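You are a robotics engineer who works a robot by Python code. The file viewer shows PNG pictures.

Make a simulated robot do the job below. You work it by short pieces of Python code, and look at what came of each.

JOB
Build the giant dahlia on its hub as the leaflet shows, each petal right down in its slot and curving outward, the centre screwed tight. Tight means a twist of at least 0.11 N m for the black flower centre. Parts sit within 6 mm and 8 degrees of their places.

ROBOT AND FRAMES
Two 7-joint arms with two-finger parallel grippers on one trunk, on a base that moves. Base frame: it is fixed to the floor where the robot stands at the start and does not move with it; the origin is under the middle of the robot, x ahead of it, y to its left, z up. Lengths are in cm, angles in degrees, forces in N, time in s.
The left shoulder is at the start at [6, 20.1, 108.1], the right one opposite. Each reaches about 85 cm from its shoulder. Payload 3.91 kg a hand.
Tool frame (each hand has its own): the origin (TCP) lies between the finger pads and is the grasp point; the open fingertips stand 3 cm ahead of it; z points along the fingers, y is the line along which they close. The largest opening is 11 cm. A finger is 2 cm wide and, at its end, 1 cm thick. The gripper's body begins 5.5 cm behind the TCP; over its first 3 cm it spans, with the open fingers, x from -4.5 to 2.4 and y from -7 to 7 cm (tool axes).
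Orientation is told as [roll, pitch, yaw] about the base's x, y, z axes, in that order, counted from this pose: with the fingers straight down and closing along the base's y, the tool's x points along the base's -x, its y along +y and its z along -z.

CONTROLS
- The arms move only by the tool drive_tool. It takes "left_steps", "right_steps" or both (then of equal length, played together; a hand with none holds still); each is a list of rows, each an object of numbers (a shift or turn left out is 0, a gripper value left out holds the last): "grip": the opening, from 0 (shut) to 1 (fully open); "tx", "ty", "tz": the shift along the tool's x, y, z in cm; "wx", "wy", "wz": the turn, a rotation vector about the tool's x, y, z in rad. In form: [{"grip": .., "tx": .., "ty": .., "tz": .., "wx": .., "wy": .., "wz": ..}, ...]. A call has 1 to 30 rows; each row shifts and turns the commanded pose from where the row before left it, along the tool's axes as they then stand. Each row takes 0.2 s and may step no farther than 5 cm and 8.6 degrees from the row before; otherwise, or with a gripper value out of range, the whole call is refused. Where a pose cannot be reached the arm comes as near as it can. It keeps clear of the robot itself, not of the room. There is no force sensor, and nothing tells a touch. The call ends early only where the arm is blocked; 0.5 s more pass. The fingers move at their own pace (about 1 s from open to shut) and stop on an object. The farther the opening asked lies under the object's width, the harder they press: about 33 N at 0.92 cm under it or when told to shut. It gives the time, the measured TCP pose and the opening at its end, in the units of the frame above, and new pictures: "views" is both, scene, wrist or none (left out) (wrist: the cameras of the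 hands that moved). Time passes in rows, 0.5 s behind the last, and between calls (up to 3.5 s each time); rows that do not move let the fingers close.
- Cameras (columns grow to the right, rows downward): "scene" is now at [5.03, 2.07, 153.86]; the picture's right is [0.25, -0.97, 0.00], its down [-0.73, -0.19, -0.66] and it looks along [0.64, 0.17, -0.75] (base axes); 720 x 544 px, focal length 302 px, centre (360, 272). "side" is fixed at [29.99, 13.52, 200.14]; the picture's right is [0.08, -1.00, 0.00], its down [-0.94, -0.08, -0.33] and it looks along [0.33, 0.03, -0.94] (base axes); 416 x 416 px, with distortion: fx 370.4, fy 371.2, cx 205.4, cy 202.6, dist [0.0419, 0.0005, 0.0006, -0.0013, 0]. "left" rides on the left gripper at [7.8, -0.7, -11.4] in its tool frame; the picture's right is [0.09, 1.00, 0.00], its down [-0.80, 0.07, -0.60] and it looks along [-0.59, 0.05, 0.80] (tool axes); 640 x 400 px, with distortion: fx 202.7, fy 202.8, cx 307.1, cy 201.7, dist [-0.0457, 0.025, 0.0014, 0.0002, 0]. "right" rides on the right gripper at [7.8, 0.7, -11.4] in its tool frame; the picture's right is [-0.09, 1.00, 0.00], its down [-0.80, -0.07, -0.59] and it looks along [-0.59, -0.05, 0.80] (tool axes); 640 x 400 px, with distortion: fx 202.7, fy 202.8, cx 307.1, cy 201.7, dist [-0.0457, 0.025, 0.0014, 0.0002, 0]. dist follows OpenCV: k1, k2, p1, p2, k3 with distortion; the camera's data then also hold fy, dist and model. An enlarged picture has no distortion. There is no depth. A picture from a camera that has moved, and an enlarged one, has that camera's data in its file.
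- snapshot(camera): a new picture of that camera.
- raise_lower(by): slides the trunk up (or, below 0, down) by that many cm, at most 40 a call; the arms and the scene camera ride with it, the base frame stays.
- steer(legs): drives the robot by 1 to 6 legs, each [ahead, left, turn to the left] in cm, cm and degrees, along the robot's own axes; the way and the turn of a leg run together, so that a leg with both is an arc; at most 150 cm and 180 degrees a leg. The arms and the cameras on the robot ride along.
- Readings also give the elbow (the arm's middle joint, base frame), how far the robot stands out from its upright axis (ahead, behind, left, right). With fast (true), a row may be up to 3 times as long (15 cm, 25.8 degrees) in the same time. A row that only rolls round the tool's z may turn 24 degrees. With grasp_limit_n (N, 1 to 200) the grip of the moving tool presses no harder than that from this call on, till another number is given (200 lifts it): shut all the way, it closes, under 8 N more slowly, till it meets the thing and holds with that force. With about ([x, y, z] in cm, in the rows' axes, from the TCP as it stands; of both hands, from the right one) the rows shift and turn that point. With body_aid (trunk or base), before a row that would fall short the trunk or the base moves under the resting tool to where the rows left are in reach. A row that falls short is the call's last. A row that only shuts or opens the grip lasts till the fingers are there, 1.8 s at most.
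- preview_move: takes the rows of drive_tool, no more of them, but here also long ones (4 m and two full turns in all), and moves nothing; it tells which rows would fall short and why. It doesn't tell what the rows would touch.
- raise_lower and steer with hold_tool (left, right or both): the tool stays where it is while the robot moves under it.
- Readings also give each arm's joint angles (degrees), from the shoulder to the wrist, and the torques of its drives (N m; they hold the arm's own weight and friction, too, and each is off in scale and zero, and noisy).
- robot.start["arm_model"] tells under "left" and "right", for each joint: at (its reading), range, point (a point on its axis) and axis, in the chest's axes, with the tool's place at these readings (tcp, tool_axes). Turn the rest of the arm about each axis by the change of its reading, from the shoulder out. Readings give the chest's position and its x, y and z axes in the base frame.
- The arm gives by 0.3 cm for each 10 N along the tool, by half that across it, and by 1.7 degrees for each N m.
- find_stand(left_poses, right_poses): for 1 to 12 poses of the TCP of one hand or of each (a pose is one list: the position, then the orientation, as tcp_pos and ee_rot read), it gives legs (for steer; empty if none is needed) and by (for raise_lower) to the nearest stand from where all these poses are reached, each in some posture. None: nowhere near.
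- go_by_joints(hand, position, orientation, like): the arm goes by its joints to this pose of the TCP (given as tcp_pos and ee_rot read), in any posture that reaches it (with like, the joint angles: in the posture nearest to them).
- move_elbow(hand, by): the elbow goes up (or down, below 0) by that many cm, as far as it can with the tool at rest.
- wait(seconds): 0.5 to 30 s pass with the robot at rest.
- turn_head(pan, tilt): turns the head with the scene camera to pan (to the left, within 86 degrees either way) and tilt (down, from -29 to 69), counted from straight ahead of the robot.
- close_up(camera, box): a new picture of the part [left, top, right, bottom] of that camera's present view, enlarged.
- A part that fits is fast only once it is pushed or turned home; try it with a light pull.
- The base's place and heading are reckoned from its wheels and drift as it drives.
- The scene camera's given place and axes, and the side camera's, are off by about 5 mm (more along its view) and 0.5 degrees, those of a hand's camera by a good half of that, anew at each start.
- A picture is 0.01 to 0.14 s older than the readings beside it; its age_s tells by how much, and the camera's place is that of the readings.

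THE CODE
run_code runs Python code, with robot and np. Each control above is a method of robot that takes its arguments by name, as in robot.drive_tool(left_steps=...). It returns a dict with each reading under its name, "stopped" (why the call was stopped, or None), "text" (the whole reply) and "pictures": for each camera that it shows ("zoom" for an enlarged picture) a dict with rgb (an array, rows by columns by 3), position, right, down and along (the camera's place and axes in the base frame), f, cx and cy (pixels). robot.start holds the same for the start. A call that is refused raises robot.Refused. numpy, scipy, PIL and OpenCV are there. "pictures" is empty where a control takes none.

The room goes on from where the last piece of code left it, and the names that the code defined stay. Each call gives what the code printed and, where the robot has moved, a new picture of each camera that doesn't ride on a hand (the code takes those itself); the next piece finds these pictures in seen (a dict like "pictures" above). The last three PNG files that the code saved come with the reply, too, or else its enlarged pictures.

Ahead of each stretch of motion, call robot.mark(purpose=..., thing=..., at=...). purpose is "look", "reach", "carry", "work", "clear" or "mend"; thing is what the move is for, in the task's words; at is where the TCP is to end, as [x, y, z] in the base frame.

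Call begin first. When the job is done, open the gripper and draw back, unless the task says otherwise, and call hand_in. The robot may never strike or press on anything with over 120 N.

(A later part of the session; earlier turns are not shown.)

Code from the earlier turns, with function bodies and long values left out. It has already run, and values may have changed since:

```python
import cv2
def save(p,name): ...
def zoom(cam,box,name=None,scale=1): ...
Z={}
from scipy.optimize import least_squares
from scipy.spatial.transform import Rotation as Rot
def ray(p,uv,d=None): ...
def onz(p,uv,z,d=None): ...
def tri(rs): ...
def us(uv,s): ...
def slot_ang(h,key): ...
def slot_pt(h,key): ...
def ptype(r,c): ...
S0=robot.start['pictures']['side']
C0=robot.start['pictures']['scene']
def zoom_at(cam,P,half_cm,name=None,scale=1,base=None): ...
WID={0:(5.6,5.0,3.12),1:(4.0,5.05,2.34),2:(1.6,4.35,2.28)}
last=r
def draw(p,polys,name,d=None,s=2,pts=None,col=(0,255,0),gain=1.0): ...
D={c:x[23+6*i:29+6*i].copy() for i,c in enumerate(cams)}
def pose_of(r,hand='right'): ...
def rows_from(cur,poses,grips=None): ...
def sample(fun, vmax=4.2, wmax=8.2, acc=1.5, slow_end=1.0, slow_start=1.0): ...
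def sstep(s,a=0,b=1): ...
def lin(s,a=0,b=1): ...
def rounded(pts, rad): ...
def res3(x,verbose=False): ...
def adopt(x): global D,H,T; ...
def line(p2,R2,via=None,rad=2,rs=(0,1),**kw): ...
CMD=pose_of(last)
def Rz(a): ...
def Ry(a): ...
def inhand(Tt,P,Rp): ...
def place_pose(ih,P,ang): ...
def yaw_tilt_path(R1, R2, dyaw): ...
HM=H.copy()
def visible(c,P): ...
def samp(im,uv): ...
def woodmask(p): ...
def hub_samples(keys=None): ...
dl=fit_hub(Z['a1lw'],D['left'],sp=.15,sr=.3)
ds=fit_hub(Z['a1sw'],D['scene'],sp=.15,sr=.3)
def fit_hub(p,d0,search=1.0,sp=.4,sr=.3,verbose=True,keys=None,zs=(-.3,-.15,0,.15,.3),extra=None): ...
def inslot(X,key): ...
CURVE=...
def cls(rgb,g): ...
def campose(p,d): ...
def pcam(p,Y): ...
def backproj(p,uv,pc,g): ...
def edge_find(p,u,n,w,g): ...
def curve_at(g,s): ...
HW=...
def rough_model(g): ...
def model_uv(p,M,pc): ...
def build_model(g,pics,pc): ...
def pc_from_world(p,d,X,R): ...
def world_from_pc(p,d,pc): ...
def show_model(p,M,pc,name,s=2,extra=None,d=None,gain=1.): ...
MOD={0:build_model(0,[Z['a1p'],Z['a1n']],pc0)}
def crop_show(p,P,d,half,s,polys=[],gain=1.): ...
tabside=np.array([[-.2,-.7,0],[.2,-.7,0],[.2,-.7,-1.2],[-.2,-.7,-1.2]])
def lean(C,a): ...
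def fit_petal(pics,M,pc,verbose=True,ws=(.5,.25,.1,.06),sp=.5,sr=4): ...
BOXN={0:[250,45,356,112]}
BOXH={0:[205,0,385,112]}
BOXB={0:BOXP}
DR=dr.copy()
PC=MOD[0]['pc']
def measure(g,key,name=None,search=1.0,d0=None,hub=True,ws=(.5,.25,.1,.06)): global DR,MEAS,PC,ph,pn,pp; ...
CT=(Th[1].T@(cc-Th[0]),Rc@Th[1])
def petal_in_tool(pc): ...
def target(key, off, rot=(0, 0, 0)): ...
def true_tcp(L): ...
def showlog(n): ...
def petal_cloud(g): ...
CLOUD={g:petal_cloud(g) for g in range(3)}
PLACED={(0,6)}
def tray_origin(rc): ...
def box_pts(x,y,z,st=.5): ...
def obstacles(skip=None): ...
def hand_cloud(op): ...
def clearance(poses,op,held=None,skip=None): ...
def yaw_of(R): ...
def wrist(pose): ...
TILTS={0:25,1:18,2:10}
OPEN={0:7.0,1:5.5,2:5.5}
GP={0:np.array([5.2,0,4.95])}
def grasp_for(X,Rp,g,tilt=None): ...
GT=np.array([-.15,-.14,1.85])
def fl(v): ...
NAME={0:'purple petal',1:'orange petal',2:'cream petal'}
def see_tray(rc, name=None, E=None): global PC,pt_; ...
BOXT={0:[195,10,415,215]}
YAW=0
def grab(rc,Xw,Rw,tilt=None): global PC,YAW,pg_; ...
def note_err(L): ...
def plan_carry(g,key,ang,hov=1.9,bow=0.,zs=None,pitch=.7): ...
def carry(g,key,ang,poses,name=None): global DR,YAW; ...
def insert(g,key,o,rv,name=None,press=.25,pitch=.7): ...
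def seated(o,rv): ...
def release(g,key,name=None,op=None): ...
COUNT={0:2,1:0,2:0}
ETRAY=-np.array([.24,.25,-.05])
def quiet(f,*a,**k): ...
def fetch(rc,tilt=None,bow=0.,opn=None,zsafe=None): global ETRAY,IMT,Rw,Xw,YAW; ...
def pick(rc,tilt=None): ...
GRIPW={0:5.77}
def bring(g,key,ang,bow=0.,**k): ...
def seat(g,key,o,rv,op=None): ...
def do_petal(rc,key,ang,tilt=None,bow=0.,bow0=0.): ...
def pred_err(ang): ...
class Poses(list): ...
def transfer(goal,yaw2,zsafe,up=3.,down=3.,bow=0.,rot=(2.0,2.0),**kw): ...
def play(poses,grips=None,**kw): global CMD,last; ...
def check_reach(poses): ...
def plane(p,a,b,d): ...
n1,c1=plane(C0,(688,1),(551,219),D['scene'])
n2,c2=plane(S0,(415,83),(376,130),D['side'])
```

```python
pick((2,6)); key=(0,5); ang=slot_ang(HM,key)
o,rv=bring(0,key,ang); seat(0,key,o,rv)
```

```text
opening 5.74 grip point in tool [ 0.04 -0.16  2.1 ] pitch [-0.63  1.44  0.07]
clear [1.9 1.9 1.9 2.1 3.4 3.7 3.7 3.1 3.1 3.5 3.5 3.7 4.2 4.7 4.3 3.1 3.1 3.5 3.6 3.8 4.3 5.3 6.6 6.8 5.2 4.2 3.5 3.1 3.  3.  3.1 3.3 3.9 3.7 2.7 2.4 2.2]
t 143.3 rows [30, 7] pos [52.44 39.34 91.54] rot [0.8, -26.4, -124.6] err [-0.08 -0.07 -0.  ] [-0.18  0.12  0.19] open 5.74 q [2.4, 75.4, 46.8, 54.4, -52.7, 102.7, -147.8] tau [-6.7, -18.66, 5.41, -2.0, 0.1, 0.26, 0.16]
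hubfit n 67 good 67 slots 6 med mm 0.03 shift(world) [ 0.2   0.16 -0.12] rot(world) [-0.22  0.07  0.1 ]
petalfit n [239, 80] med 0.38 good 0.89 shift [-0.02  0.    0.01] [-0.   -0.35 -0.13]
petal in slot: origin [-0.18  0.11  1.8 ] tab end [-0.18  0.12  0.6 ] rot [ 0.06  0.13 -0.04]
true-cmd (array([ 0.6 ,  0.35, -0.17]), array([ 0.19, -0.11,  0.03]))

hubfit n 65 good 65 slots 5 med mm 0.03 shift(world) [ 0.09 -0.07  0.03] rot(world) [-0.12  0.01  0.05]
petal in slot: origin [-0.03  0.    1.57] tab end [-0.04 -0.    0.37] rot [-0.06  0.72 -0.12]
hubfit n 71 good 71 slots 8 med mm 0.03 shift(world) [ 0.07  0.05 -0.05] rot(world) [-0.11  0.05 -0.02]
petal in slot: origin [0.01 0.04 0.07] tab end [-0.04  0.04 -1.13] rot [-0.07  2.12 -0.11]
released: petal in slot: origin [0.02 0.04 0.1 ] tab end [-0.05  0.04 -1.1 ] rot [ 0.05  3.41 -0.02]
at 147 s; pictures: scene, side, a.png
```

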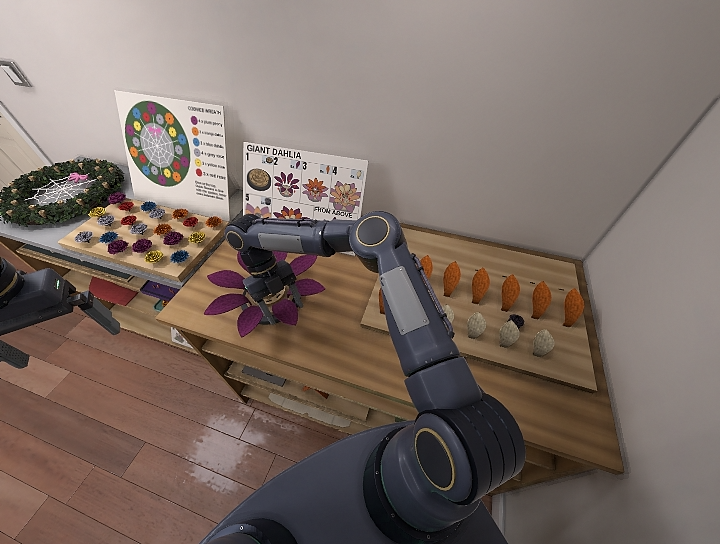

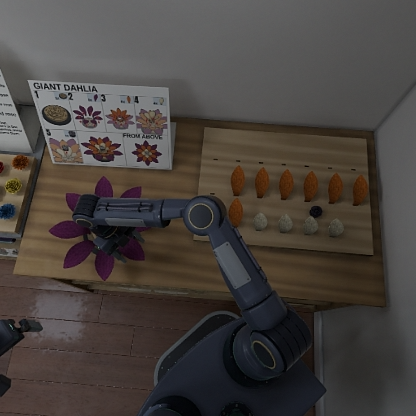

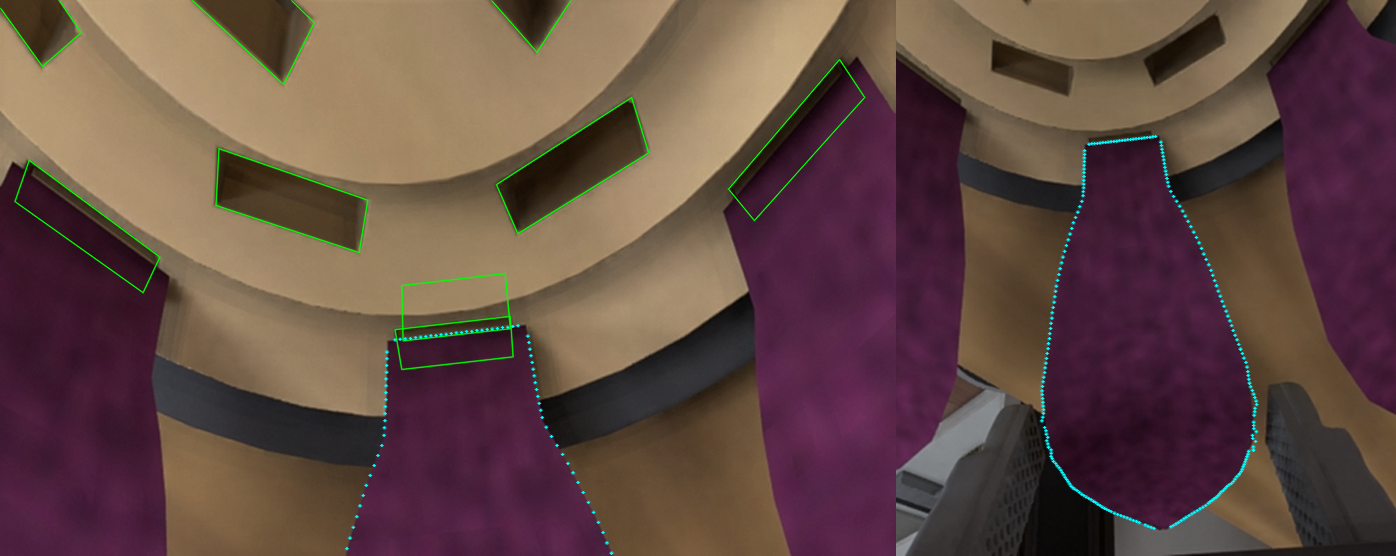

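```python
pt,Rt=petal_in_tool(PC); print('released petal grip point in tool',pt+Rt@GP[0])
for g in (1,2):
    C=CURVE[g].copy(); C[2:]=lean(C[2:],1.7); CURVE[g]=C; CLOUD[g]=petal_cloud(g)
print(CURVE[1],CURVE[2])
keep=set(PLACED); PLACED|={(1,k) for k in range(8)}
tr=obstacles(skip=(1,0)); a=slot_ang(HM,(1,0))
for tilt in (10,15,20):
    for gx in (3.6,3.9,4.2,4.5):
        GP[1]=np.array([gx,0,np.interp(gx,CURVE[1][2:,0],CURVE[1][2:,1])-.05]); p,R=grasp_for(slot_pt(HM,(1,0)),Rz(a)@Ry(1),1,tilt); p=p+R@[0,GT[1],0]
        print(tilt,gx,[round(min(tr.query(hand_cloud(op)@R.T+p+[0,0,dz])[0].min() for dz in np.arange(0,3,.2)),2) for op in (4.4,4.9,5.2,5.5)])
PLACED=keep
```

```text
released petal grip point in tool [-0.19 -0.16  2.11]
[[-0.2  -0.3 ]
 [-0.2   0.  ]
 [-0.11  1.28]
 [ 0.2   2.29]
 [ 0.68  2.92]
 [ 2.    4.14]
 [ 3.6   5.16]
 [ 4.92  5.68]
 [ 6.66  6.12]
 [ 8.11  6.44]
 [ 8.81  6.56]] [[-0.2  -0.3 ]
 [-0.2   0.  ]
 [-0.2   0.87]
 [-0.16  1.46]
 [ 0.02  2.26]
 [ 0.44  3.41]
 [ 1.22  4.39]
 [ 2.04  4.88]
 [ 3.26  5.34]
 [ 4.23  5.68]
 [ 4.83  5.85]]
10 3.6 [np.float64(0.21), np.float64(0.04), np.float64(0.07), np.float64(0.04)]
10 3.9 [np.float64(0.37), np.float64(0.14), np.float64(0.08), np.float64(0.05)]
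10 4.2 [np.float64(0.53), np.float64(0.31), np.float64(0.2), np.float64(0.1)]
10 4.5 [np.float64(0.7), np.float64(0.48), np.float64(0.38), np.float64(0.3)]
15 3.6 [np.float64(0.2), np.float64(0.05), np.float64(0.04), np.float64(0.05)]
15 3.9 [np.float64(0.37), np.float64(0.15), np.float64(0.1), np.float64(0.06)]
15 4.2 [np.float64(0.54), np.float64(0.33), np.float64(0.24), np.float64(0.1)]
15 4.5 [np.float64(0.72), np.float64(0.51), np.float64(0.41), np.float64(0.32)]
20 3.6 [np.float64(0.22), np.float64(0.09), np.float64(0.05), np.float64(0.06)]
20 3.9 [np.float64(0.4), np.float64(0.2), np.float64(0.12), np.float64(0.08)]
20 4.2 [np.float64(0.55), np.float64(0.33), np.float64(0.24), np.float64(0.09)]
20 4.5 [np.float64(0.71), np.float64(0.5), np.float64(0.39), np.float64(0.3)]
at 147 s; pictures: none, as the robot has not moved
```

```python
TILTS[1]=15; GP[1]=np.array([4.2,0,5.3]); OPEN[1]=5.6
MOD[1]=rough_model(1)
def full_uv(Y):
    x=Y[:,0]/Y[:,2]; y=Y[:,1]/Y[:,2]; r2=x*x+y*y; k=1-.0457*r2+.025*r2*r2
    return np.c_[307.1+202.7*x*k,201.7+202.8*y*k]
def auto_boxes(g):
    p,R=grasp_for(np.zeros(3),Ry(1.7),g); 
    def cam(P,dz): return ((P@Ry(1.7).T-p-[0,0,dz])@R-CT[0])@CT[1].T
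    def bb(uv,m):
        a,b=uv.min(0)-m,uv.max(0)+m; c=(a+b)/2; h=max((b-a)[1],(b-a)[0]/1.6)/2; c[1]=max(c[1],h)
        return [int(c[0]-1.6*h),int(c[1]-h),int(c[0]+1.6*h),int(c[1]+h)]
    P=rough_model(g)['P']; BOXB[g]=bb(full_uv(cam(P,0)),12); BOXT[g]=bb(full_uv(cam(P,3.3)),20)
    n=full_uv(cam(np.array([[0,0,.6]]),0))[0]; BOXN[g]=[int(n[0]-53),int(n[1]-33),int(n[0]+53),int(n[1]+34)]
    BOXH[g]=[int(n[0]-100),0,int(n[0]+100),124]; print(BOXB[g],BOXT[g],BOXN[g],BOXH[g])
auto_boxes(1)
rc=(1,6); g=1
gp,gR=grasp_for(tray_origin(rc),Ry(1.7),g); pre=(gp+[0,0,3.3]-ETRAY,gR)
poses=transfer(pre,0,96.,slow_start=.8,slow_end=.8); cl=clearance(poses,7.0); print(cl.round(1)); check_reach(poses); assert cl[3:].min()>.8
robot.mark(purpose='reach',thing='orange petal 1',at=fl(gp))
r=play(poses,[None]*6+[5.6/11]*(len(poses)-6)); YAW=0
Xw,Rw,IMT=see_tray(rc,'a.png')
```

```text
[180, 73, 433, 231] [177, 49, 434, 210] [248, 60, 354, 127] [201, 0, 401, 124]
[0.4 0.4 1.8 3.9 4.8 4.8 4.8 4.8 4.8 4.8 5.1 5.9 7.2 7.9 8.2 9.  8.1 6.6 5.9 5.6 5.1 4.9 5.4 5.7 5.5 5.8 6.2 5.9 5.9 5.7 5.7 4.6 2.4 1.9 1.9]
t 155.3 rows [5, 30] pos [ 78.39 -32.8   92.07] rot [0.1, -15.0, 0.1] err [ 0.02 -0.01  0.04] [0.1  0.   0.13] open 5.57 q [87.8, 31.8, 16.0, 73.5, -6.9, 43.5, -29.9] tau [-1.23, -17.52, 2.62, -4.95, -0.07, -0.37, 0.11]
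petalfit n [191] med 1.27 good 0.58 shift [-0.15  0.08  0.35] [-0.16  1.67 -0.04]
tray petal (cmd frame) minus model [-0.14  0.24  0.53] rot [-0.16  3.37 -0.04]
at 155 s; pictures: scene, side, a.png
```

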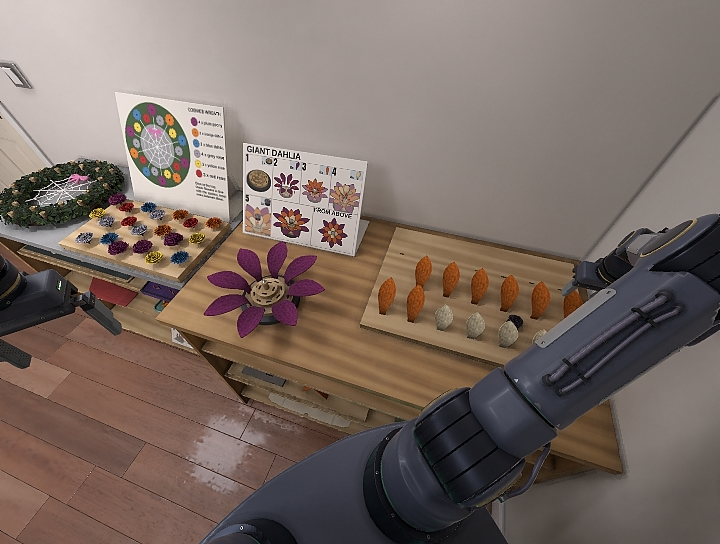

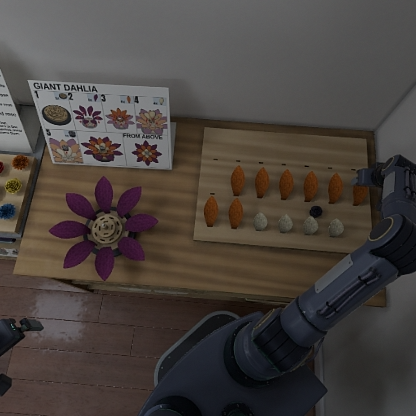

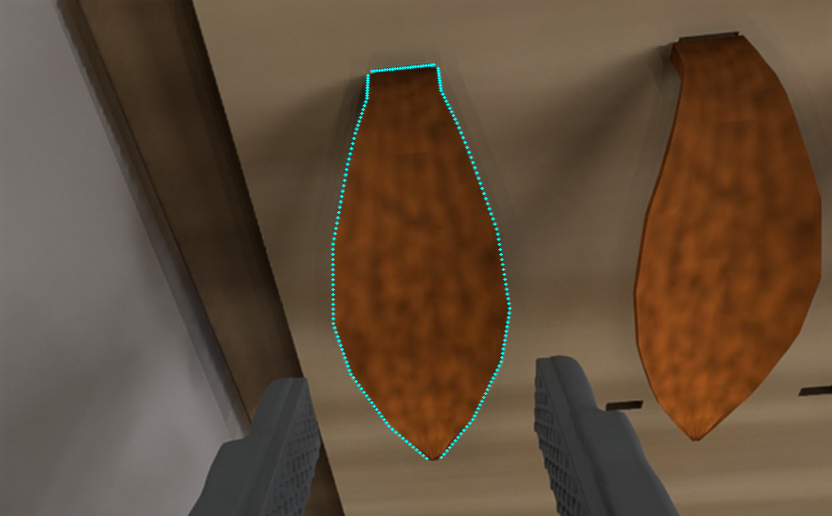

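```python
def refine_shape(g,pics,pc,offs,dyworld):
    # offs: list of (k, sides) ; petal k is shifted by k*8.02 along the tray's y
    C0_=CURVE[g].copy(); W0=np.array(HW[g],float); n=len(C0_); idx=list(range(2,n-1)); m=len(idx)
    def unpack(x):
        C=C0_.copy(); W=W0.copy(); C[idx,0]+=x[:m]; C[idx,1]+=x[m:2*m]; W[idx]+=x[2*m:3*m]; return C,W,x[3*m:]
    segs=[(i,u) for i in range(1,n-2) for u in np.linspace(.1,.9,9)]
    I=np.array([s_[0] for s_ in segs]); U=np.array([s_[1] for s_ in segs])
    def pts(x,k,sd,du=0):
        C,W,t=unpack(x); u=U+du
        if sd==0: yy=np.linspace(-.7,.7,15)+du; P=np.c_[np.full(15,-.2),yy,np.zeros(15)]
        else: P=np.c_[C[I,0]*(1-u)+C[I+1,0]*u,sd*(W[I]*(1-u)+W[I+1]*u),C[I,1]*(1-u)+C[I+1,1]*u]
        Rx=Rot.from_rotvec([t[3],0,t[4]]).as_matrix()
        return (P@Rx.T+t[:3]+[0,k*dyworld,0])@pc[0].T+pc[1]
    x=np.zeros(3*m+5)
    for w in (.4,.25,.15,.1):
        E=[]
        for p in pics:
            for k,sides in offs:
                for sd in sides:
                    u=pcam(p,pts(x,k,sd)); t=(pcam(p,pts(x,k,sd,.02))-u)*(sd or 1); t/=np.linalg.norm(t,axis=1)[:,None]; nn=np.c_[t[:,1],-t[:,0]]
                    e,ok=edge_find(p,u,nn,max(2.5,w*p['f']/18),g); E.append((p,k,sd,e[ok],nn[ok],ok))
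        raw=lambda x:np.concatenate([((pcam(p,pts(x,k,sd)[ok])-e)*nn).sum(1)/(.35*max(1,w/.1)) for p,k,sd,e,nn,ok in E])
        x=least_squares(lambda x:np.r_[(lambda r:np.sign(r)*np.sqrt(np.log1p(r*r)))(raw(x)),x[:3*m]/.12,x[3*m:3*m+3]/.5,np.degrees(x[-2:])/.5],x).x
    C,W,t=unpack(x); print('med',np.median(np.abs(raw(x))).round(2),[int(e[5].sum()) for e in E],'t',t[:3],np.degrees(t[3:])); print(np.c_[C,W].T)
    im=draw(pics[0],[],None,None,2)
    for k,sides in offs:
        for sd in sides:
            for q in (pcam(pics[0],pts(x,k,sd))+.5)*2-.5: cv2.circle(im,tuple(np.round(q*16).astype(int).tolist()),16,(0,255,255),-1,cv2.LINE_AA,4)
    save(im,'a.png'); return C,W,(pc[0]@Rot.from_rotvec([t[3],0,t[4]]).as_matrix(),pc[1]+pc[0]@t[:3])
pw=zoom('right',[265,30,560,214]); pw2=zoom('right',[400,30,640,200])
Rp=CMD[1].T@Ry(1.7); X=CMD[1].T@(Xw-[-.1,0,.2]-CMD[0]); pc=(CT[1]@Rp,CT[1]@(X-CT[0]))
Cn,Wn,pcn=refine_shape(1,[pw,pw2,pt_],pc,[(0,(-1,0,1)),(1,(0,1)),(2,(0,1)),(3,(0,1))],8.02)
```

```text
med 0.4 [72, 0, 72, 0, 72, 0, 72, 0, 0, 0, 0, 0, 0, 72, 0, 72, 1, 50, 71, 0, 72, 0, 72, 0, 0, 0, 0] t [ 0.17 -0.01 -0.36] [-0.14 -0.03]
[[-0.2  -0.2  -0.13  0.16  0.74  2.06  3.61  5.05  6.72  8.21  8.81]
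 [-0.3   0.    1.32  2.21  3.02  4.22  5.18  5.73  6.07  6.44  6.56]
 [ 0.9   0.9   0.96  1.22  1.49  2.11  2.36  2.13  1.41  0.22  0.  ]]
at 155 s; pictures: a.png
```

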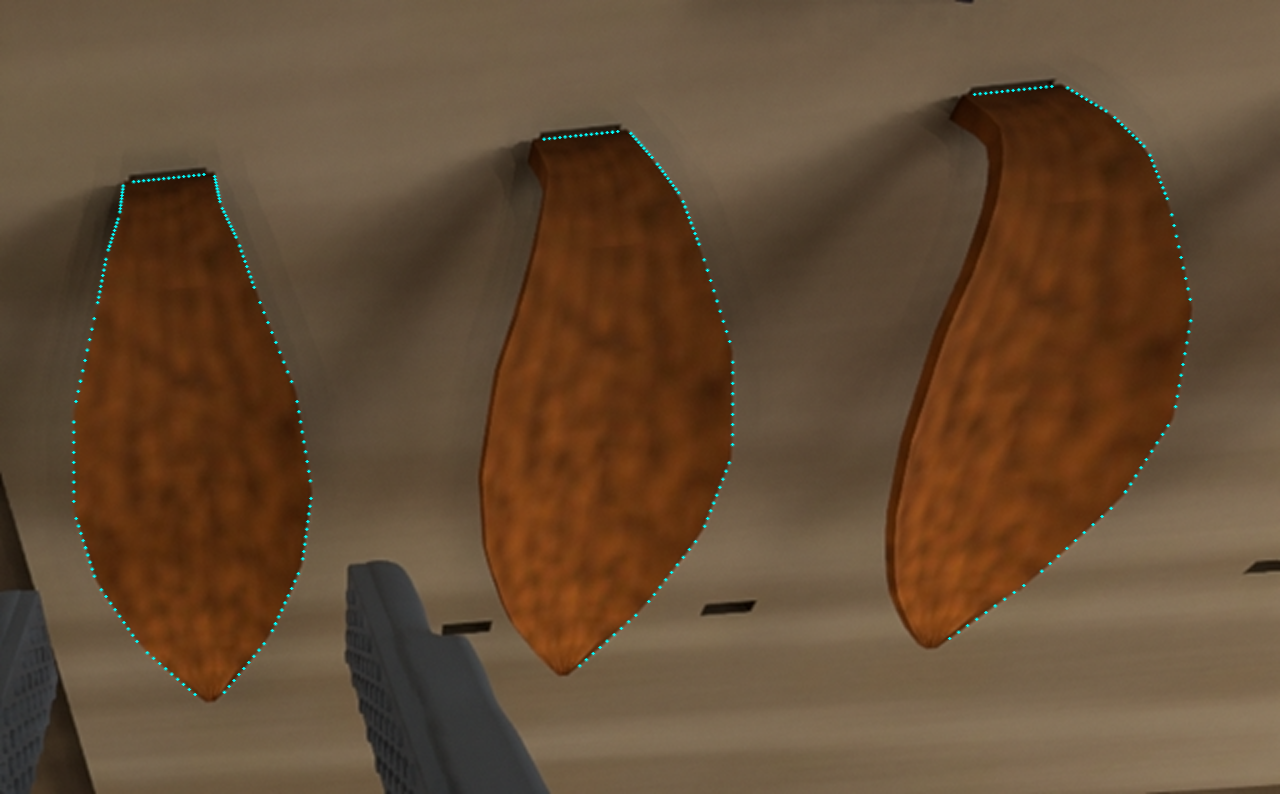

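```python
CURVE[1]=Cn; HW[1]=list(Wn); CLOUD[1]=petal_cloud(1); MOD[1]=rough_model(1); GP[1]=np.array([4.3,0,5.35]); WID[1]=(4.3,5.35,2.3); GRIPW[1]=4.5
X,Rp=petal_in_tool(pcn); Xw=CMD[0]+CMD[1]@X; Rw=CMD[1]@Rp; print(Xw-tray_origin(rc))
pick(rc)
key=(1,5); ang=slot_ang(HM,key)-360
poses,cl=plan_carry(1,key,ang,hov=2.1); assert cl[4:-4].min()>.9; check_reach(poses)
robot.mark(purpose='carry',thing='orange petal 1',at=fl(poses[-1][0]-[0,0,2.1]))
o,rv=carry(1,key,ang,poses,'a.png')
X,Rw=MEAS
Z['t_s']=zoom_at('scene',X,9); Z['t_l']=zoom_at('left',X,6)
ds=fit_hub(Z['t_s'],ds,sp=.1,sr=.2,search=.4,zs=(0,)); dl=fit_hub(Z['t_l'],dl,sp=.1,sr=.2,search=.4,zs=(0,))
neckside=np.array([[-.2,-.9,0],[.2,-.9,0],[.27,-.96,1.32],[-.13,-.96,1.32]])
def crossview(X,Rw,name='b.png'):
    pol=[tabside@Rw.T+X,neckside@Rw.T+X]
    _,j1=crop_show(Z['t_s'],X,ds,50,7,pol,gain=1.8); _,j2=crop_show(Z['t_l'],X,dl,50,7,pol,gain=1.8); save(np.hstack([j1,j2]),name)
crossview(X,Rw)
```

```text
[ 0.12  0.22 -0.04]
opening 4.56 grip point in tool [-0.13 -0.15  1.85] pitch [-0.35  1.99  0.03]
clear [2.  2.  2.  2.  3.  6.5 6.8 6.1 5.3 5.4 5.  5.  5.2 5.5 5.9 7.3 4.4 4.2 4.3 4.5 3.2 1.9 1.5]
t 163.4 rows [23] pos [56.67 40.13 93.66] rot [0.5, -16.5, -102.1] err [-0.13 -0.14  0.17] [ 0.23 -0.17  0.04] open 4.56 q [-17.6, 63.2, -2.1, 56.7, -21.6, 83.4, 172.8] tau [-6.71, -18.34, 2.34, -5.3, -0.13, 0.26, 0.03]
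hubfit n 166 good 164 slots 12 med mm 0.05 shift(world) [ 0.07 -0.01  0.14] rot(world) [-0.22 -0.08 -0.09]
petalfit n [214, 86] med 0.48 good 0.91 shift [-0.03  0.   -0.04] [ 0.07 -0.98  0.01]
petal in slot: origin [0.09 0.1  2.18] tab end [0.1  0.1  0.98] rot [ 0.19 -0.47 -0.08]
true-cmd (array([ 0.42,  0.42, -0.01]), array([ 0.24, -0.17, -0.11]))
hubfit n 145 good 137 slots 11 med mm 0.08 shift(world) [-0.08 -0.02  0.02] rot(world) [-0.02 -0.05  0.04]
hubfit n 178 good 175 slots 13 med mm 0.08 shift(world) [-0.08  0.05  0.12] rot(world) [-0.06  0.02 -0.01]
at 163 s; pictures: scene, side, a.png, b.png
```

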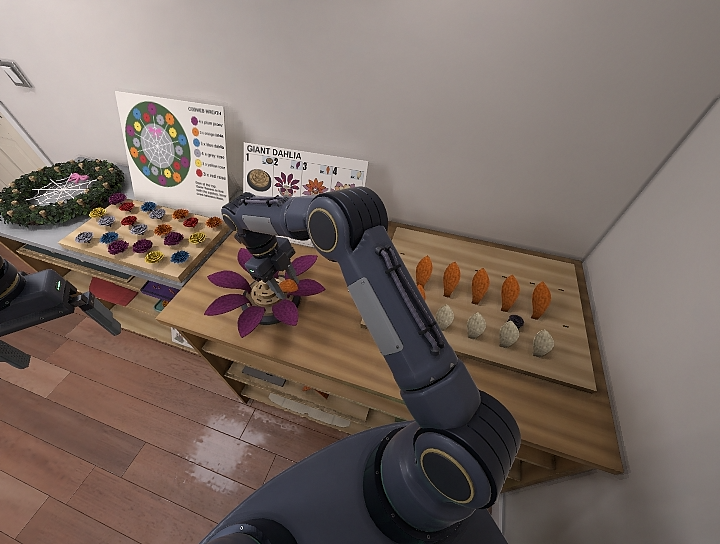

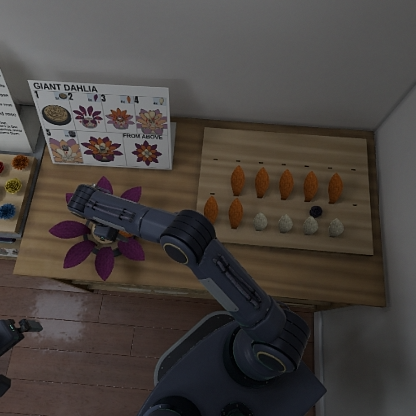

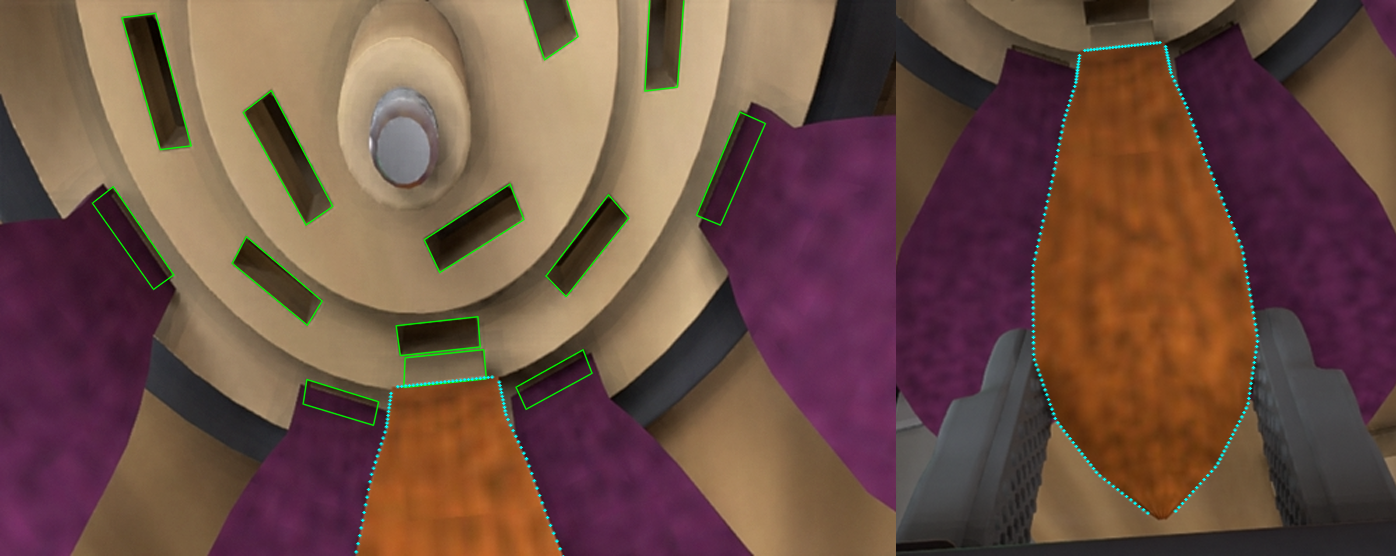

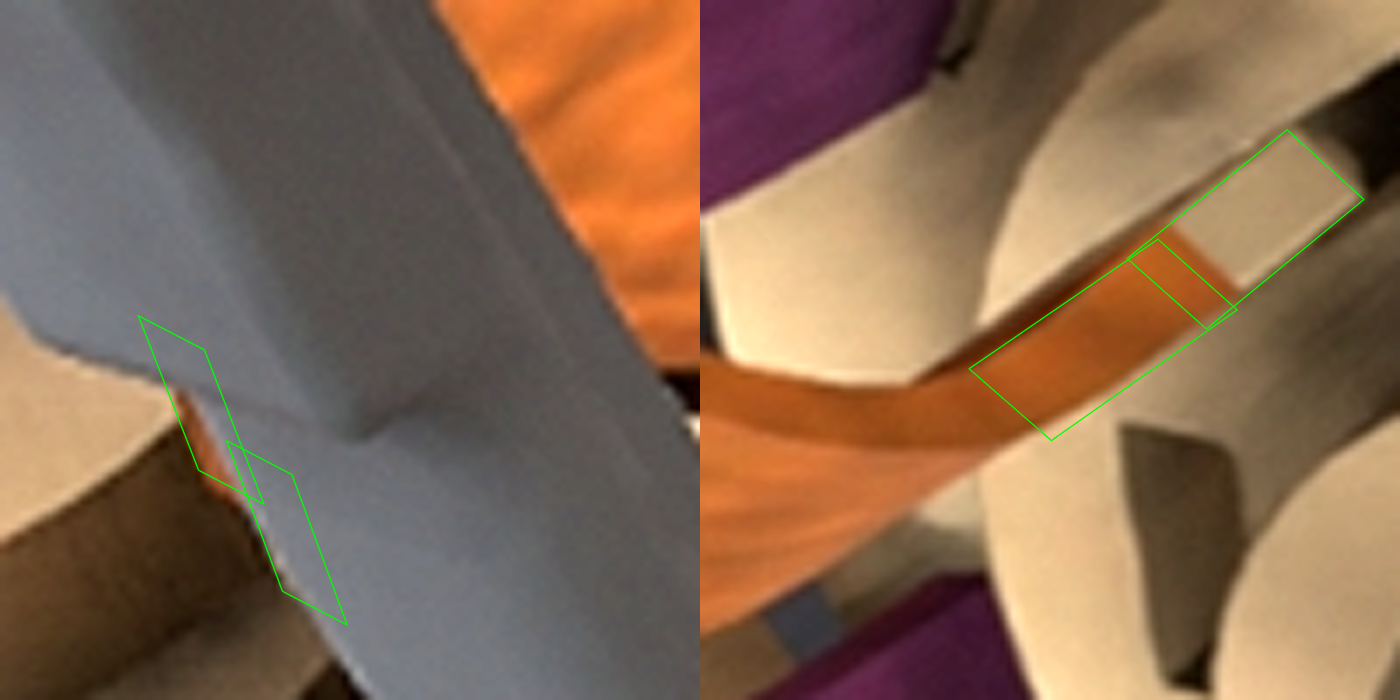

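```python
ql,_=crop_show(Z['t_l'],X,dl,50,7)
Mr=rough_model(1)
def neck_corner(p,pc,M):
    u,n=model_uv(p,M,pc); e,ok=edge_find(p,u,n,4,M['g']); out=[]
    b=ok&(M['side']==0); lb=cv2.fitLine(e[b].astype(np.float32),cv2.DIST_HUBER,0,.01,.01).ravel()
    for sd in (-1,1):
        m=ok&(M['side']==sd)&(M['s']<.95); ls=cv2.fitLine(e[m].astype(np.float32),cv2.DIST_HUBER,0,.01,.01).ravel()
        t=np.linalg.solve(np.c_[lb[:2],-ls[:2]],ls[2:]-lb[2:]); out.append(lb[2:]+t[0]*lb[:2])
    return out
nc=neck_corner(pn,PC,Mr); print(nc)
Xc,e=tri([ray(pn,nc[0],DR),ray(ql,us((1240-700,292),7),dl)]); print('corner',inslot(Xc,key),e,'model',inslot(X+Rw@[-.2,-.9,0],key))
X2=onz(pn,nc[1],Xc[2],DR); print(inslot(X2,key),np.linalg.norm(X2-Xc))
Rn=Rw@Ry(.7); Xn=(Xc+X2)/2+Rn@[.2,0,0]
C=CURVE[1].copy(); C[2:]=lean(C[2:],.7); CURVE[1]=C
MOD[1]=build_model(1,[pp,pn],pc_from_world(pp,DR,Xn,Rn)); PC=MOD[1]['pc']
o,rv=measure(1,key,d0=DR,search=.2); crossview(*MEAS,'a.png')
```

```text
[array([244.97, 156.7 ], dtype=float32), array([385.63, 141.71], dtype=float32)]
corner [-0.07 -0.81  2.09] [0.003610142420624891, 0.0036101424206337277] model [-0.11 -0.8   2.18]
[-0.07  1.01  2.09] 1.8139623896610622
mid-line 0.0 yaw -0.02 roll 0.04 res 0.002 215 215
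mid-line 0.0 yaw -0.0 roll 0.01 res 0.002 215 215
mid-line 0.0 yaw -0.0 roll -0.0 res 0.002 215 215
hubfit n 165 good 164 slots 12 med mm 0.05 shift(world) [-0.    0.01 -0.  ] rot(world) [-0.03 -0.01 -0.  ]
petalfit n [213, 86] med 0.13 good 0.97 shift [-0. -0. -0.] [-0.03 -0.03  0.  ]
petal in slot: origin [0.13 0.1  2.09] tab end [0.13 0.1  0.89] rot [ 0.22  0.17 -0.1 ]
at 163 s; pictures: a.png
```

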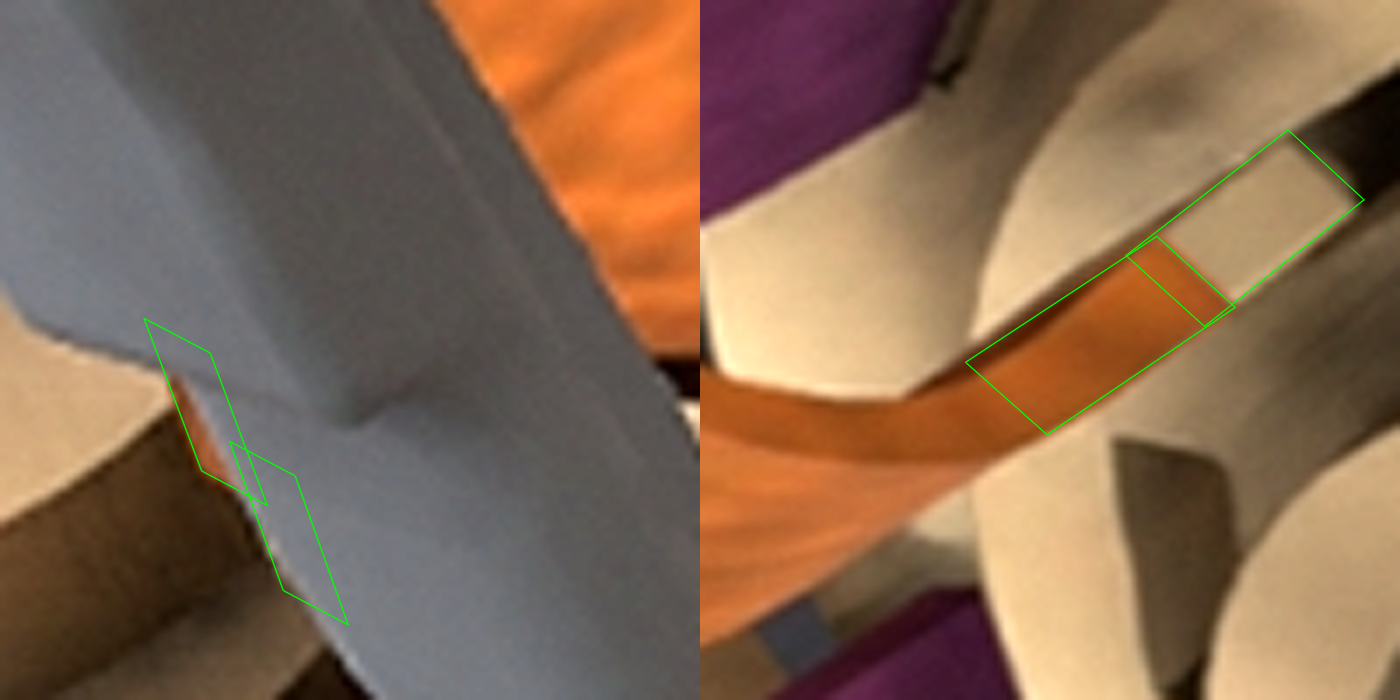

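```python
seat(1,key,o,rv,op=5.15); pt,Rt=petal_in_tool(PC); print(pt+Rt@GP[1],last['right_opening'],last['right_joint angles'])
```

```text
hubfit n 155 good 154 slots 12 med mm 0.07 shift(world) [ 0.   -0.03  0.07] rot(world) [ 0.08 -0.12 -0.04]
petal in slot: origin [0.01 0.   0.05] tab end [-0.    0.   -1.15] rot [-0.08  0.76 -0.11]
released: petal in slot: origin [0.03 0.02 0.08] tab end [-0.04  0.03 -1.12] rot [0.08 3.6  0.05]
[-0.49 -0.15  2.07] 5.17 [-18.7, 65.1, -6.3, 57.3, -18.1, 80.0, 171.2]
at 166 s; pictures: scene, side, a.png
```

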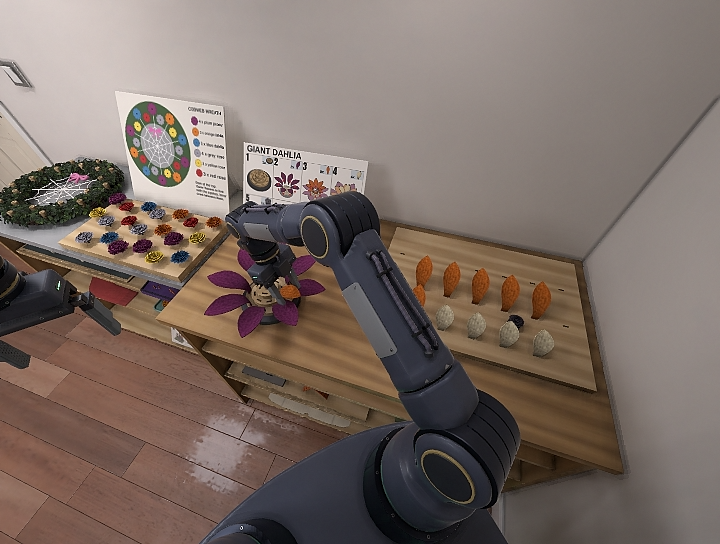

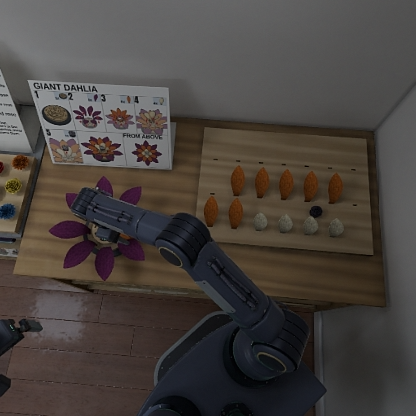

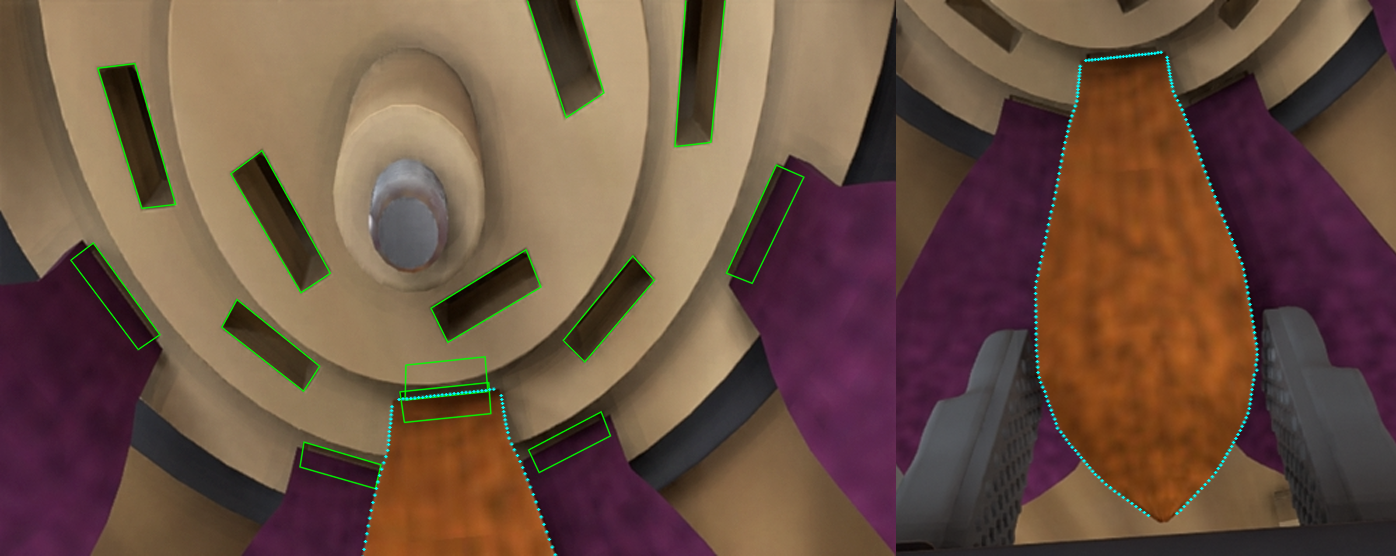

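```python
REL={1:5.05}
def do_petal(rc,key,ang,tilt=None,bow=0.,bow0=0.):
    g=ptype(*rc); fetch(rc,tilt,bow0); pick(rc,tilt); o,rv=bring(g,key,ang,bow); seat(g,key,o,rv,REL.get(g))
    pt,Rt=petal_in_tool(PC); print('after release: grip point',pt+Rt@GP[g],'opening',last['right_opening'])
do_petal((1,5),(1,4),slot_ang(HM,(1,4)))
```

```text
reach clear [0.1 0.6 2.5 3.4 5.2 7.  7.  6.  5.7 5.6 5.6 6.5 7.2 6.9 6.7 6.5 5.1 2.9 2. ]
petalfit n [193] med 0.34 good 0.98 shift [ 0.06 -0.01 -0.38] [-0.04  1.13  0.08]
tray petal (cmd frame) minus model [ 0.08  0.16 -0.22] rot [-0.04  2.83  0.08]
opening 4.56 grip point in tool [-0.12 -0.14  1.7 ] pitch [-0.67  2.62  0.19]
clear [2.1 2.1 2.7 4.7 6.4 6.9 7.  7.1 5.9 5.8 5.6 5.  5.1 4.8 4.9 5.1 5.5 5.7 6.1 6.9 8.2 6.3 5.  4.4 2.7 2.1 2.1 2.5 3.1 3.4 2.9 1.8 1.5 1.3]
t 181.2 rows [30, 4] pos [51.54 43.66 93.14] rot [0.7, -17.3, -147.3] err [-0.19 -0.11  0.13] [-0.    0.11 -0.1 ] open 4.54 q [-1.2, 70.9, 40.8, 54.8, -45.0, 90.0, -127.4] tau [-6.72, -18.87, 5.2, -3.24, 0.12, 0.05, 0.05]
hubfit n 151 good 151 slots 12 med mm 0.05 shift(world) [0.09 0.1  0.14] rot(world) [ 0.09  0.21 -0.31]
petalfit n [212, 85] med 0.4 good 0.97 shift [-0.02 -0.   -0.03] [ 0.14 -0.9   0.13]
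petal in slot: origin [-0.05 -0.12  2.  ] tab end [-0.05 -0.12  0.8 ] rot [-0.05 -0.33 -0.18]
true-cmd (array([0.6 , 0.28, 0.11]), array([ 0.29, -0.  , -0.37]))

hubfit n 148 good 148 slots 12 med mm 0.05 shift(world) [ 0.15 -0.22 -0.23] rot(world) [-0.03  0.09  0.01]
petal in slot: origin [-0.01  0.04  0.03] tab end [-0.03  0.05 -1.17] rot [0.2  0.83 0.41]
released: petal in slot: origin [0.04 0.04 0.06] tab end [-0.04  0.05 -1.14] rot [0.13 3.43 0.12]
after release: grip point [-0.43 -0.22  1.62] opening 5.07
at 184 s; pictures: scene, side, a.png
```

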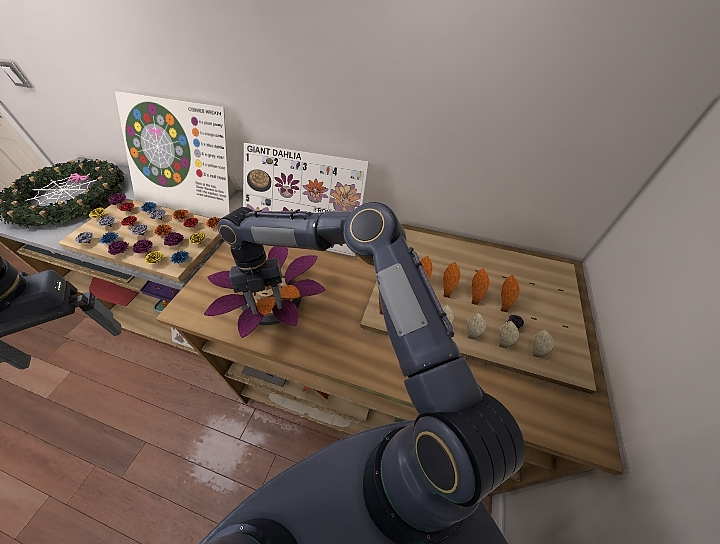

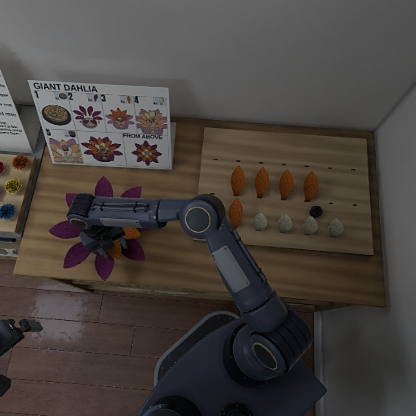

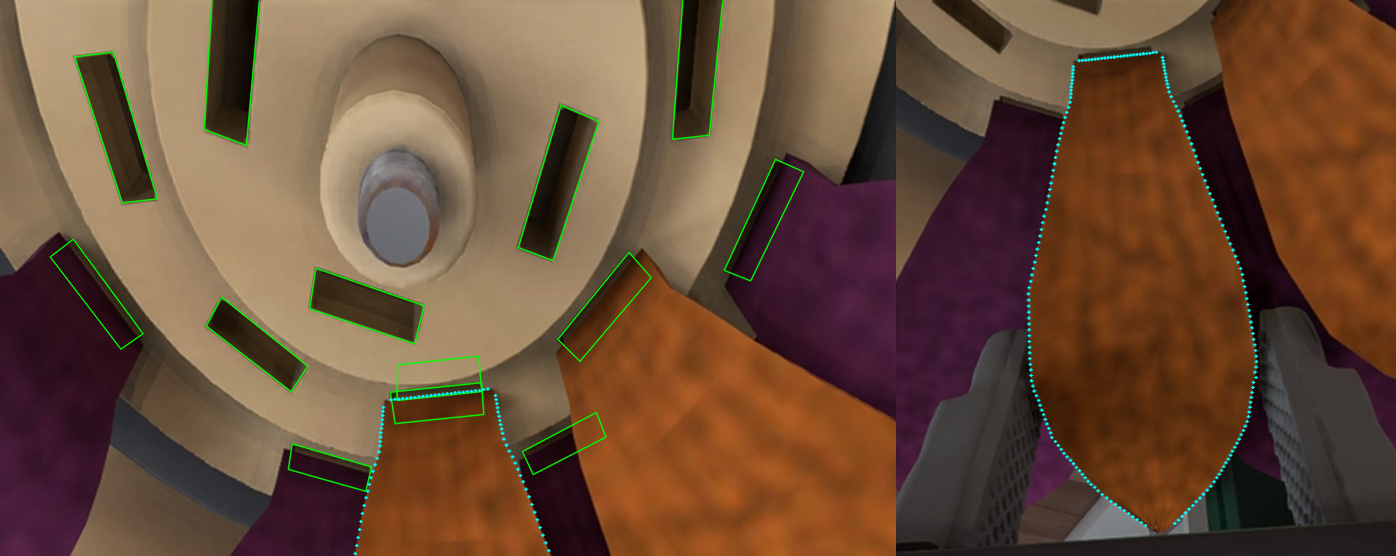

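```python
LASTG=1
def leave_path(goal,yaw2,zsafe,bow=0.):
    global CMD
    pt,Rt=petal_in_tool(PC); dy=float(np.clip((pt+Rt@GP[LASTG])[1]-GT[1],-.2,.2)); keep=CMD
    CMD=(CMD[0]+CMD[1]@[0,dy,0],CMD[1])
    try: return transfer(goal,yaw2,zsafe,bow=bow,slow_start=.7,slow_end=.8)
    finally: CMD=keep
def fetch(rc,tilt=None,bow=0.,opn=None,zsafe=None):
    global YAW,ETRAY,IMT,Xw,Rw,LASTG
    g=ptype(*rc); gp,gR=grasp_for(tray_origin(rc),Ry(1.7),g,tilt); pre=(gp+[0,0,3.3]-ETRAY,gR)
    poses=leave_path(pre,0,zsafe or max(95.5,CMD[0][2]+5.8),bow); cl=clearance(poses,last['right_opening']); print('reach clear',cl[3:].min().round(1),len(poses))
    assert cl[3:].min()>.8; check_reach(poses)
    robot.mark(purpose='reach',thing='%s %d'%(NAME[g],COUNT[g]+1),at=fl(gp))
    quiet(play,poses,[None]*6+[(opn or OPEN[g])/11]*(len(poses)-6) if abs(last['right_opening']-(opn or OPEN[g]))>.3 else None); YAW=0; LASTG=g
    Xw,Rw,IMT=see_tray(rc); d=Xw-tray_origin(rc)
    assert fit_petal.n[0]>.6*len(MOD[g]['P']) and fit_petal.med<.9 and np.abs(d+ETRAY).max()<.6
    ETRAY=.4*ETRAY-.6*d
do_petal((1,4),(1,3),slot_ang(HM,(1,3)))
```

```text
reach clear 1.8 30
petalfit n [192] med 0.35 good 0.98 shift [ 0.19 -0.06 -0.19] [0.11 0.81 0.13]
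tray petal (cmd frame) minus model [ 0.22  0.11 -0.26] rot [0.11 2.51 0.13]
opening 4.56 grip point in tool [-0.12 -0.14  1.7 ] pitch [-0.44  2.46  0.29]
clear [2.2 2.2 2.4 3.4 6.3 6.8 6.9 6.  5.5 4.6 4.4 4.5 4.7 4.9 5.3 6.8 6.  4.2 4.  2.4 2.1 2.5 3.4 3.1 1.7 1.3 1.1]
t 199.8 rows [27] pos [50.51 49.61 93.13] rot [0.5, -16.9, 168.1] err [-0.2  -0.1   0.28] [0.22 0.01 0.13] open 4.55 q [-3.8, 72.6, 39.0, 50.0, -39.9, 79.1, -86.5] tau [-6.84, -19.18, 5.3, -3.08, 0.22, -0.15, 0.12]
hubfit n 137 good 135 slots 12 med mm 0.05 shift(world) [0.21 0.   0.06] rot(world) [-0.01 -0.03  0.07]
petalfit n [209, 84] med 0.4 good 0.93 shift [-0.02 -0.   -0.01] [ 0.12 -0.4   0.06]
petal in slot: origin [-0.2  -0.03  1.93] tab end [-0.21 -0.03  0.73] rot [0.13 0.33 0.13]
true-cmd (array([ 0.62, -0.15,  0.15]), array([ 0.21, -0.17, -0.15]))

hubfit n 136 good 136 slots 12 med mm 0.06 shift(world) [ 0.14 -0.15 -0.01] rot(world) [-0.06 -0.01  0.  ]
petal in slot: origin [-0.05  0.04  1.42] tab end [-0.06  0.04  0.22] rot [0.   0.68 0.1 ]
hubfit n 128 good 127 slots 12 med mm 0.06 shift(world) [-0.03  0.13 -0.04] rot(world) [-0.05  0.08  0.03]
petal in slot: origin [0.02 0.04 0.06] tab end [-0.03  0.04 -1.13] rot [-0.09  2.45 -0.19]
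released: petal in slot: origin [0.03 0.04 0.08] tab end [-0.05  0.04 -1.12] rot [0.18 3.54 0.05]
after release: grip point [-0.43 -0.22  1.5 ] opening 5.04
at 203 s; pictures: scene, side, a.png
```

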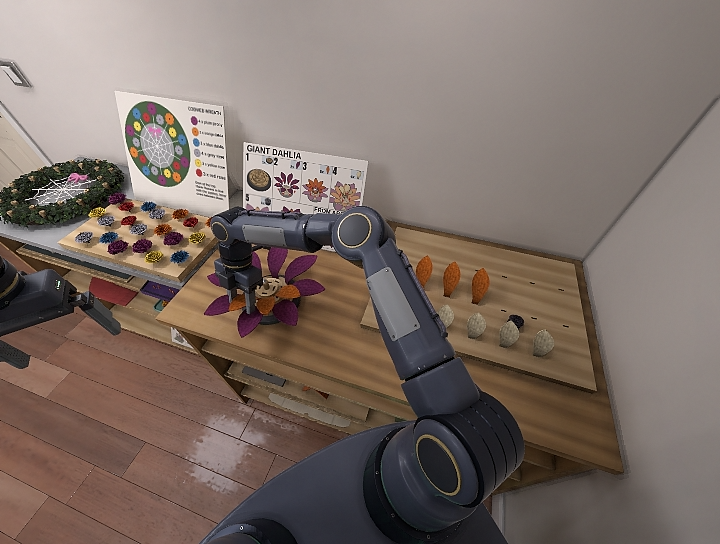

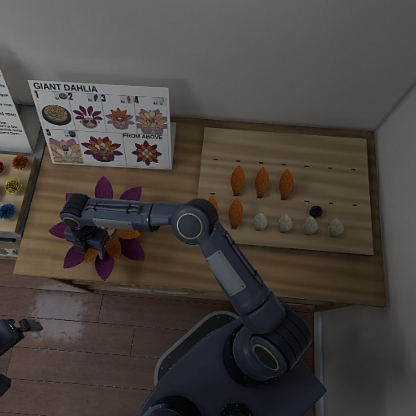

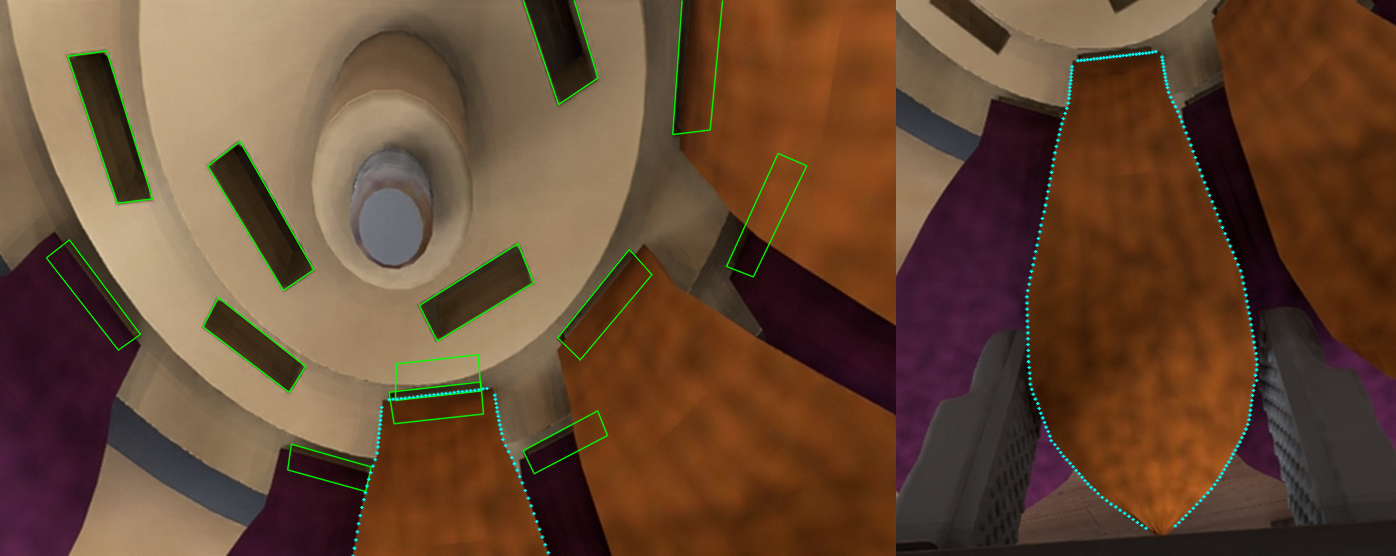

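```python
do_petal((1,3),(1,2),slot_ang(HM,(1,2)))
```

```text
reach clear 1.7 25
petalfit n [192] med 0.35 good 0.99 shift [0.17 0.   0.01] [0.01 0.97 0.14]
tray petal (cmd frame) minus model [ 0.27  0.13 -0.15] rot [0.01 2.67 0.14]
opening 4.52 grip point in tool [-0.06 -0.16  1.83] pitch [0.49 2.45 0.22]
clear [2.1 2.1 2.8 5.1 6.1 6.8 5.4 4.1 4.1 4.4 4.5 5.3 6.4 4.2 4.  2.7 2.7 2.6 2.2 1.7 1.3 1.1]
t 216.5 rows [22] pos [53.69 54.65 93.13] rot [-0.3, -17.1, 123.4] err [-0.37 -0.09  0.16] [0.23 0.26 0.2 ] open 4.52 q [-7.6, 73.3, 31.7, 44.4, -38.0, 67.1, -46.1] tau [-7.08, -19.96, 4.5, -4.38, 0.11, -0.28, 0.08]
hubfit n 132 good 132 slots 12 med mm 0.06 shift(world) [ 0.01  0.03 -0.08] rot(world) [0.02 0.3  0.01]
petalfit n [214, 87] med 0.39 good 0.95 shift [-0.01  0.   -0.02] [ 0.01 -0.33 -0.03]
petal in slot: origin [0.08 0.05 1.81] tab end [0.08 0.06 0.61] rot [ 0.25  0.19 -0.02]
true-cmd (array([ 0.14, -0.31,  0.04]), array([ 0.06,  0.2 , -0.15]))

hubfit n 122 good 122 slots 12 med mm 0.06 shift(world) [ 0.08 -0.    0.05] rot(world) [-0.07  0.09 -0.04]
petal in slot: origin [-0.05 -0.03  0.06] tab end [-0.04 -0.03 -1.14] rot [ 0.08 -0.24 -0.02]
released: petal in slot: origin [ 0.02 -0.03  0.09] tab end [-0.06 -0.02 -1.11] rot [ 0.15  3.47 -0.08]
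after release: grip point [-0.56 -0.1   1.83] opening 5.01
at 219 s; pictures: scene, side, a.png
```

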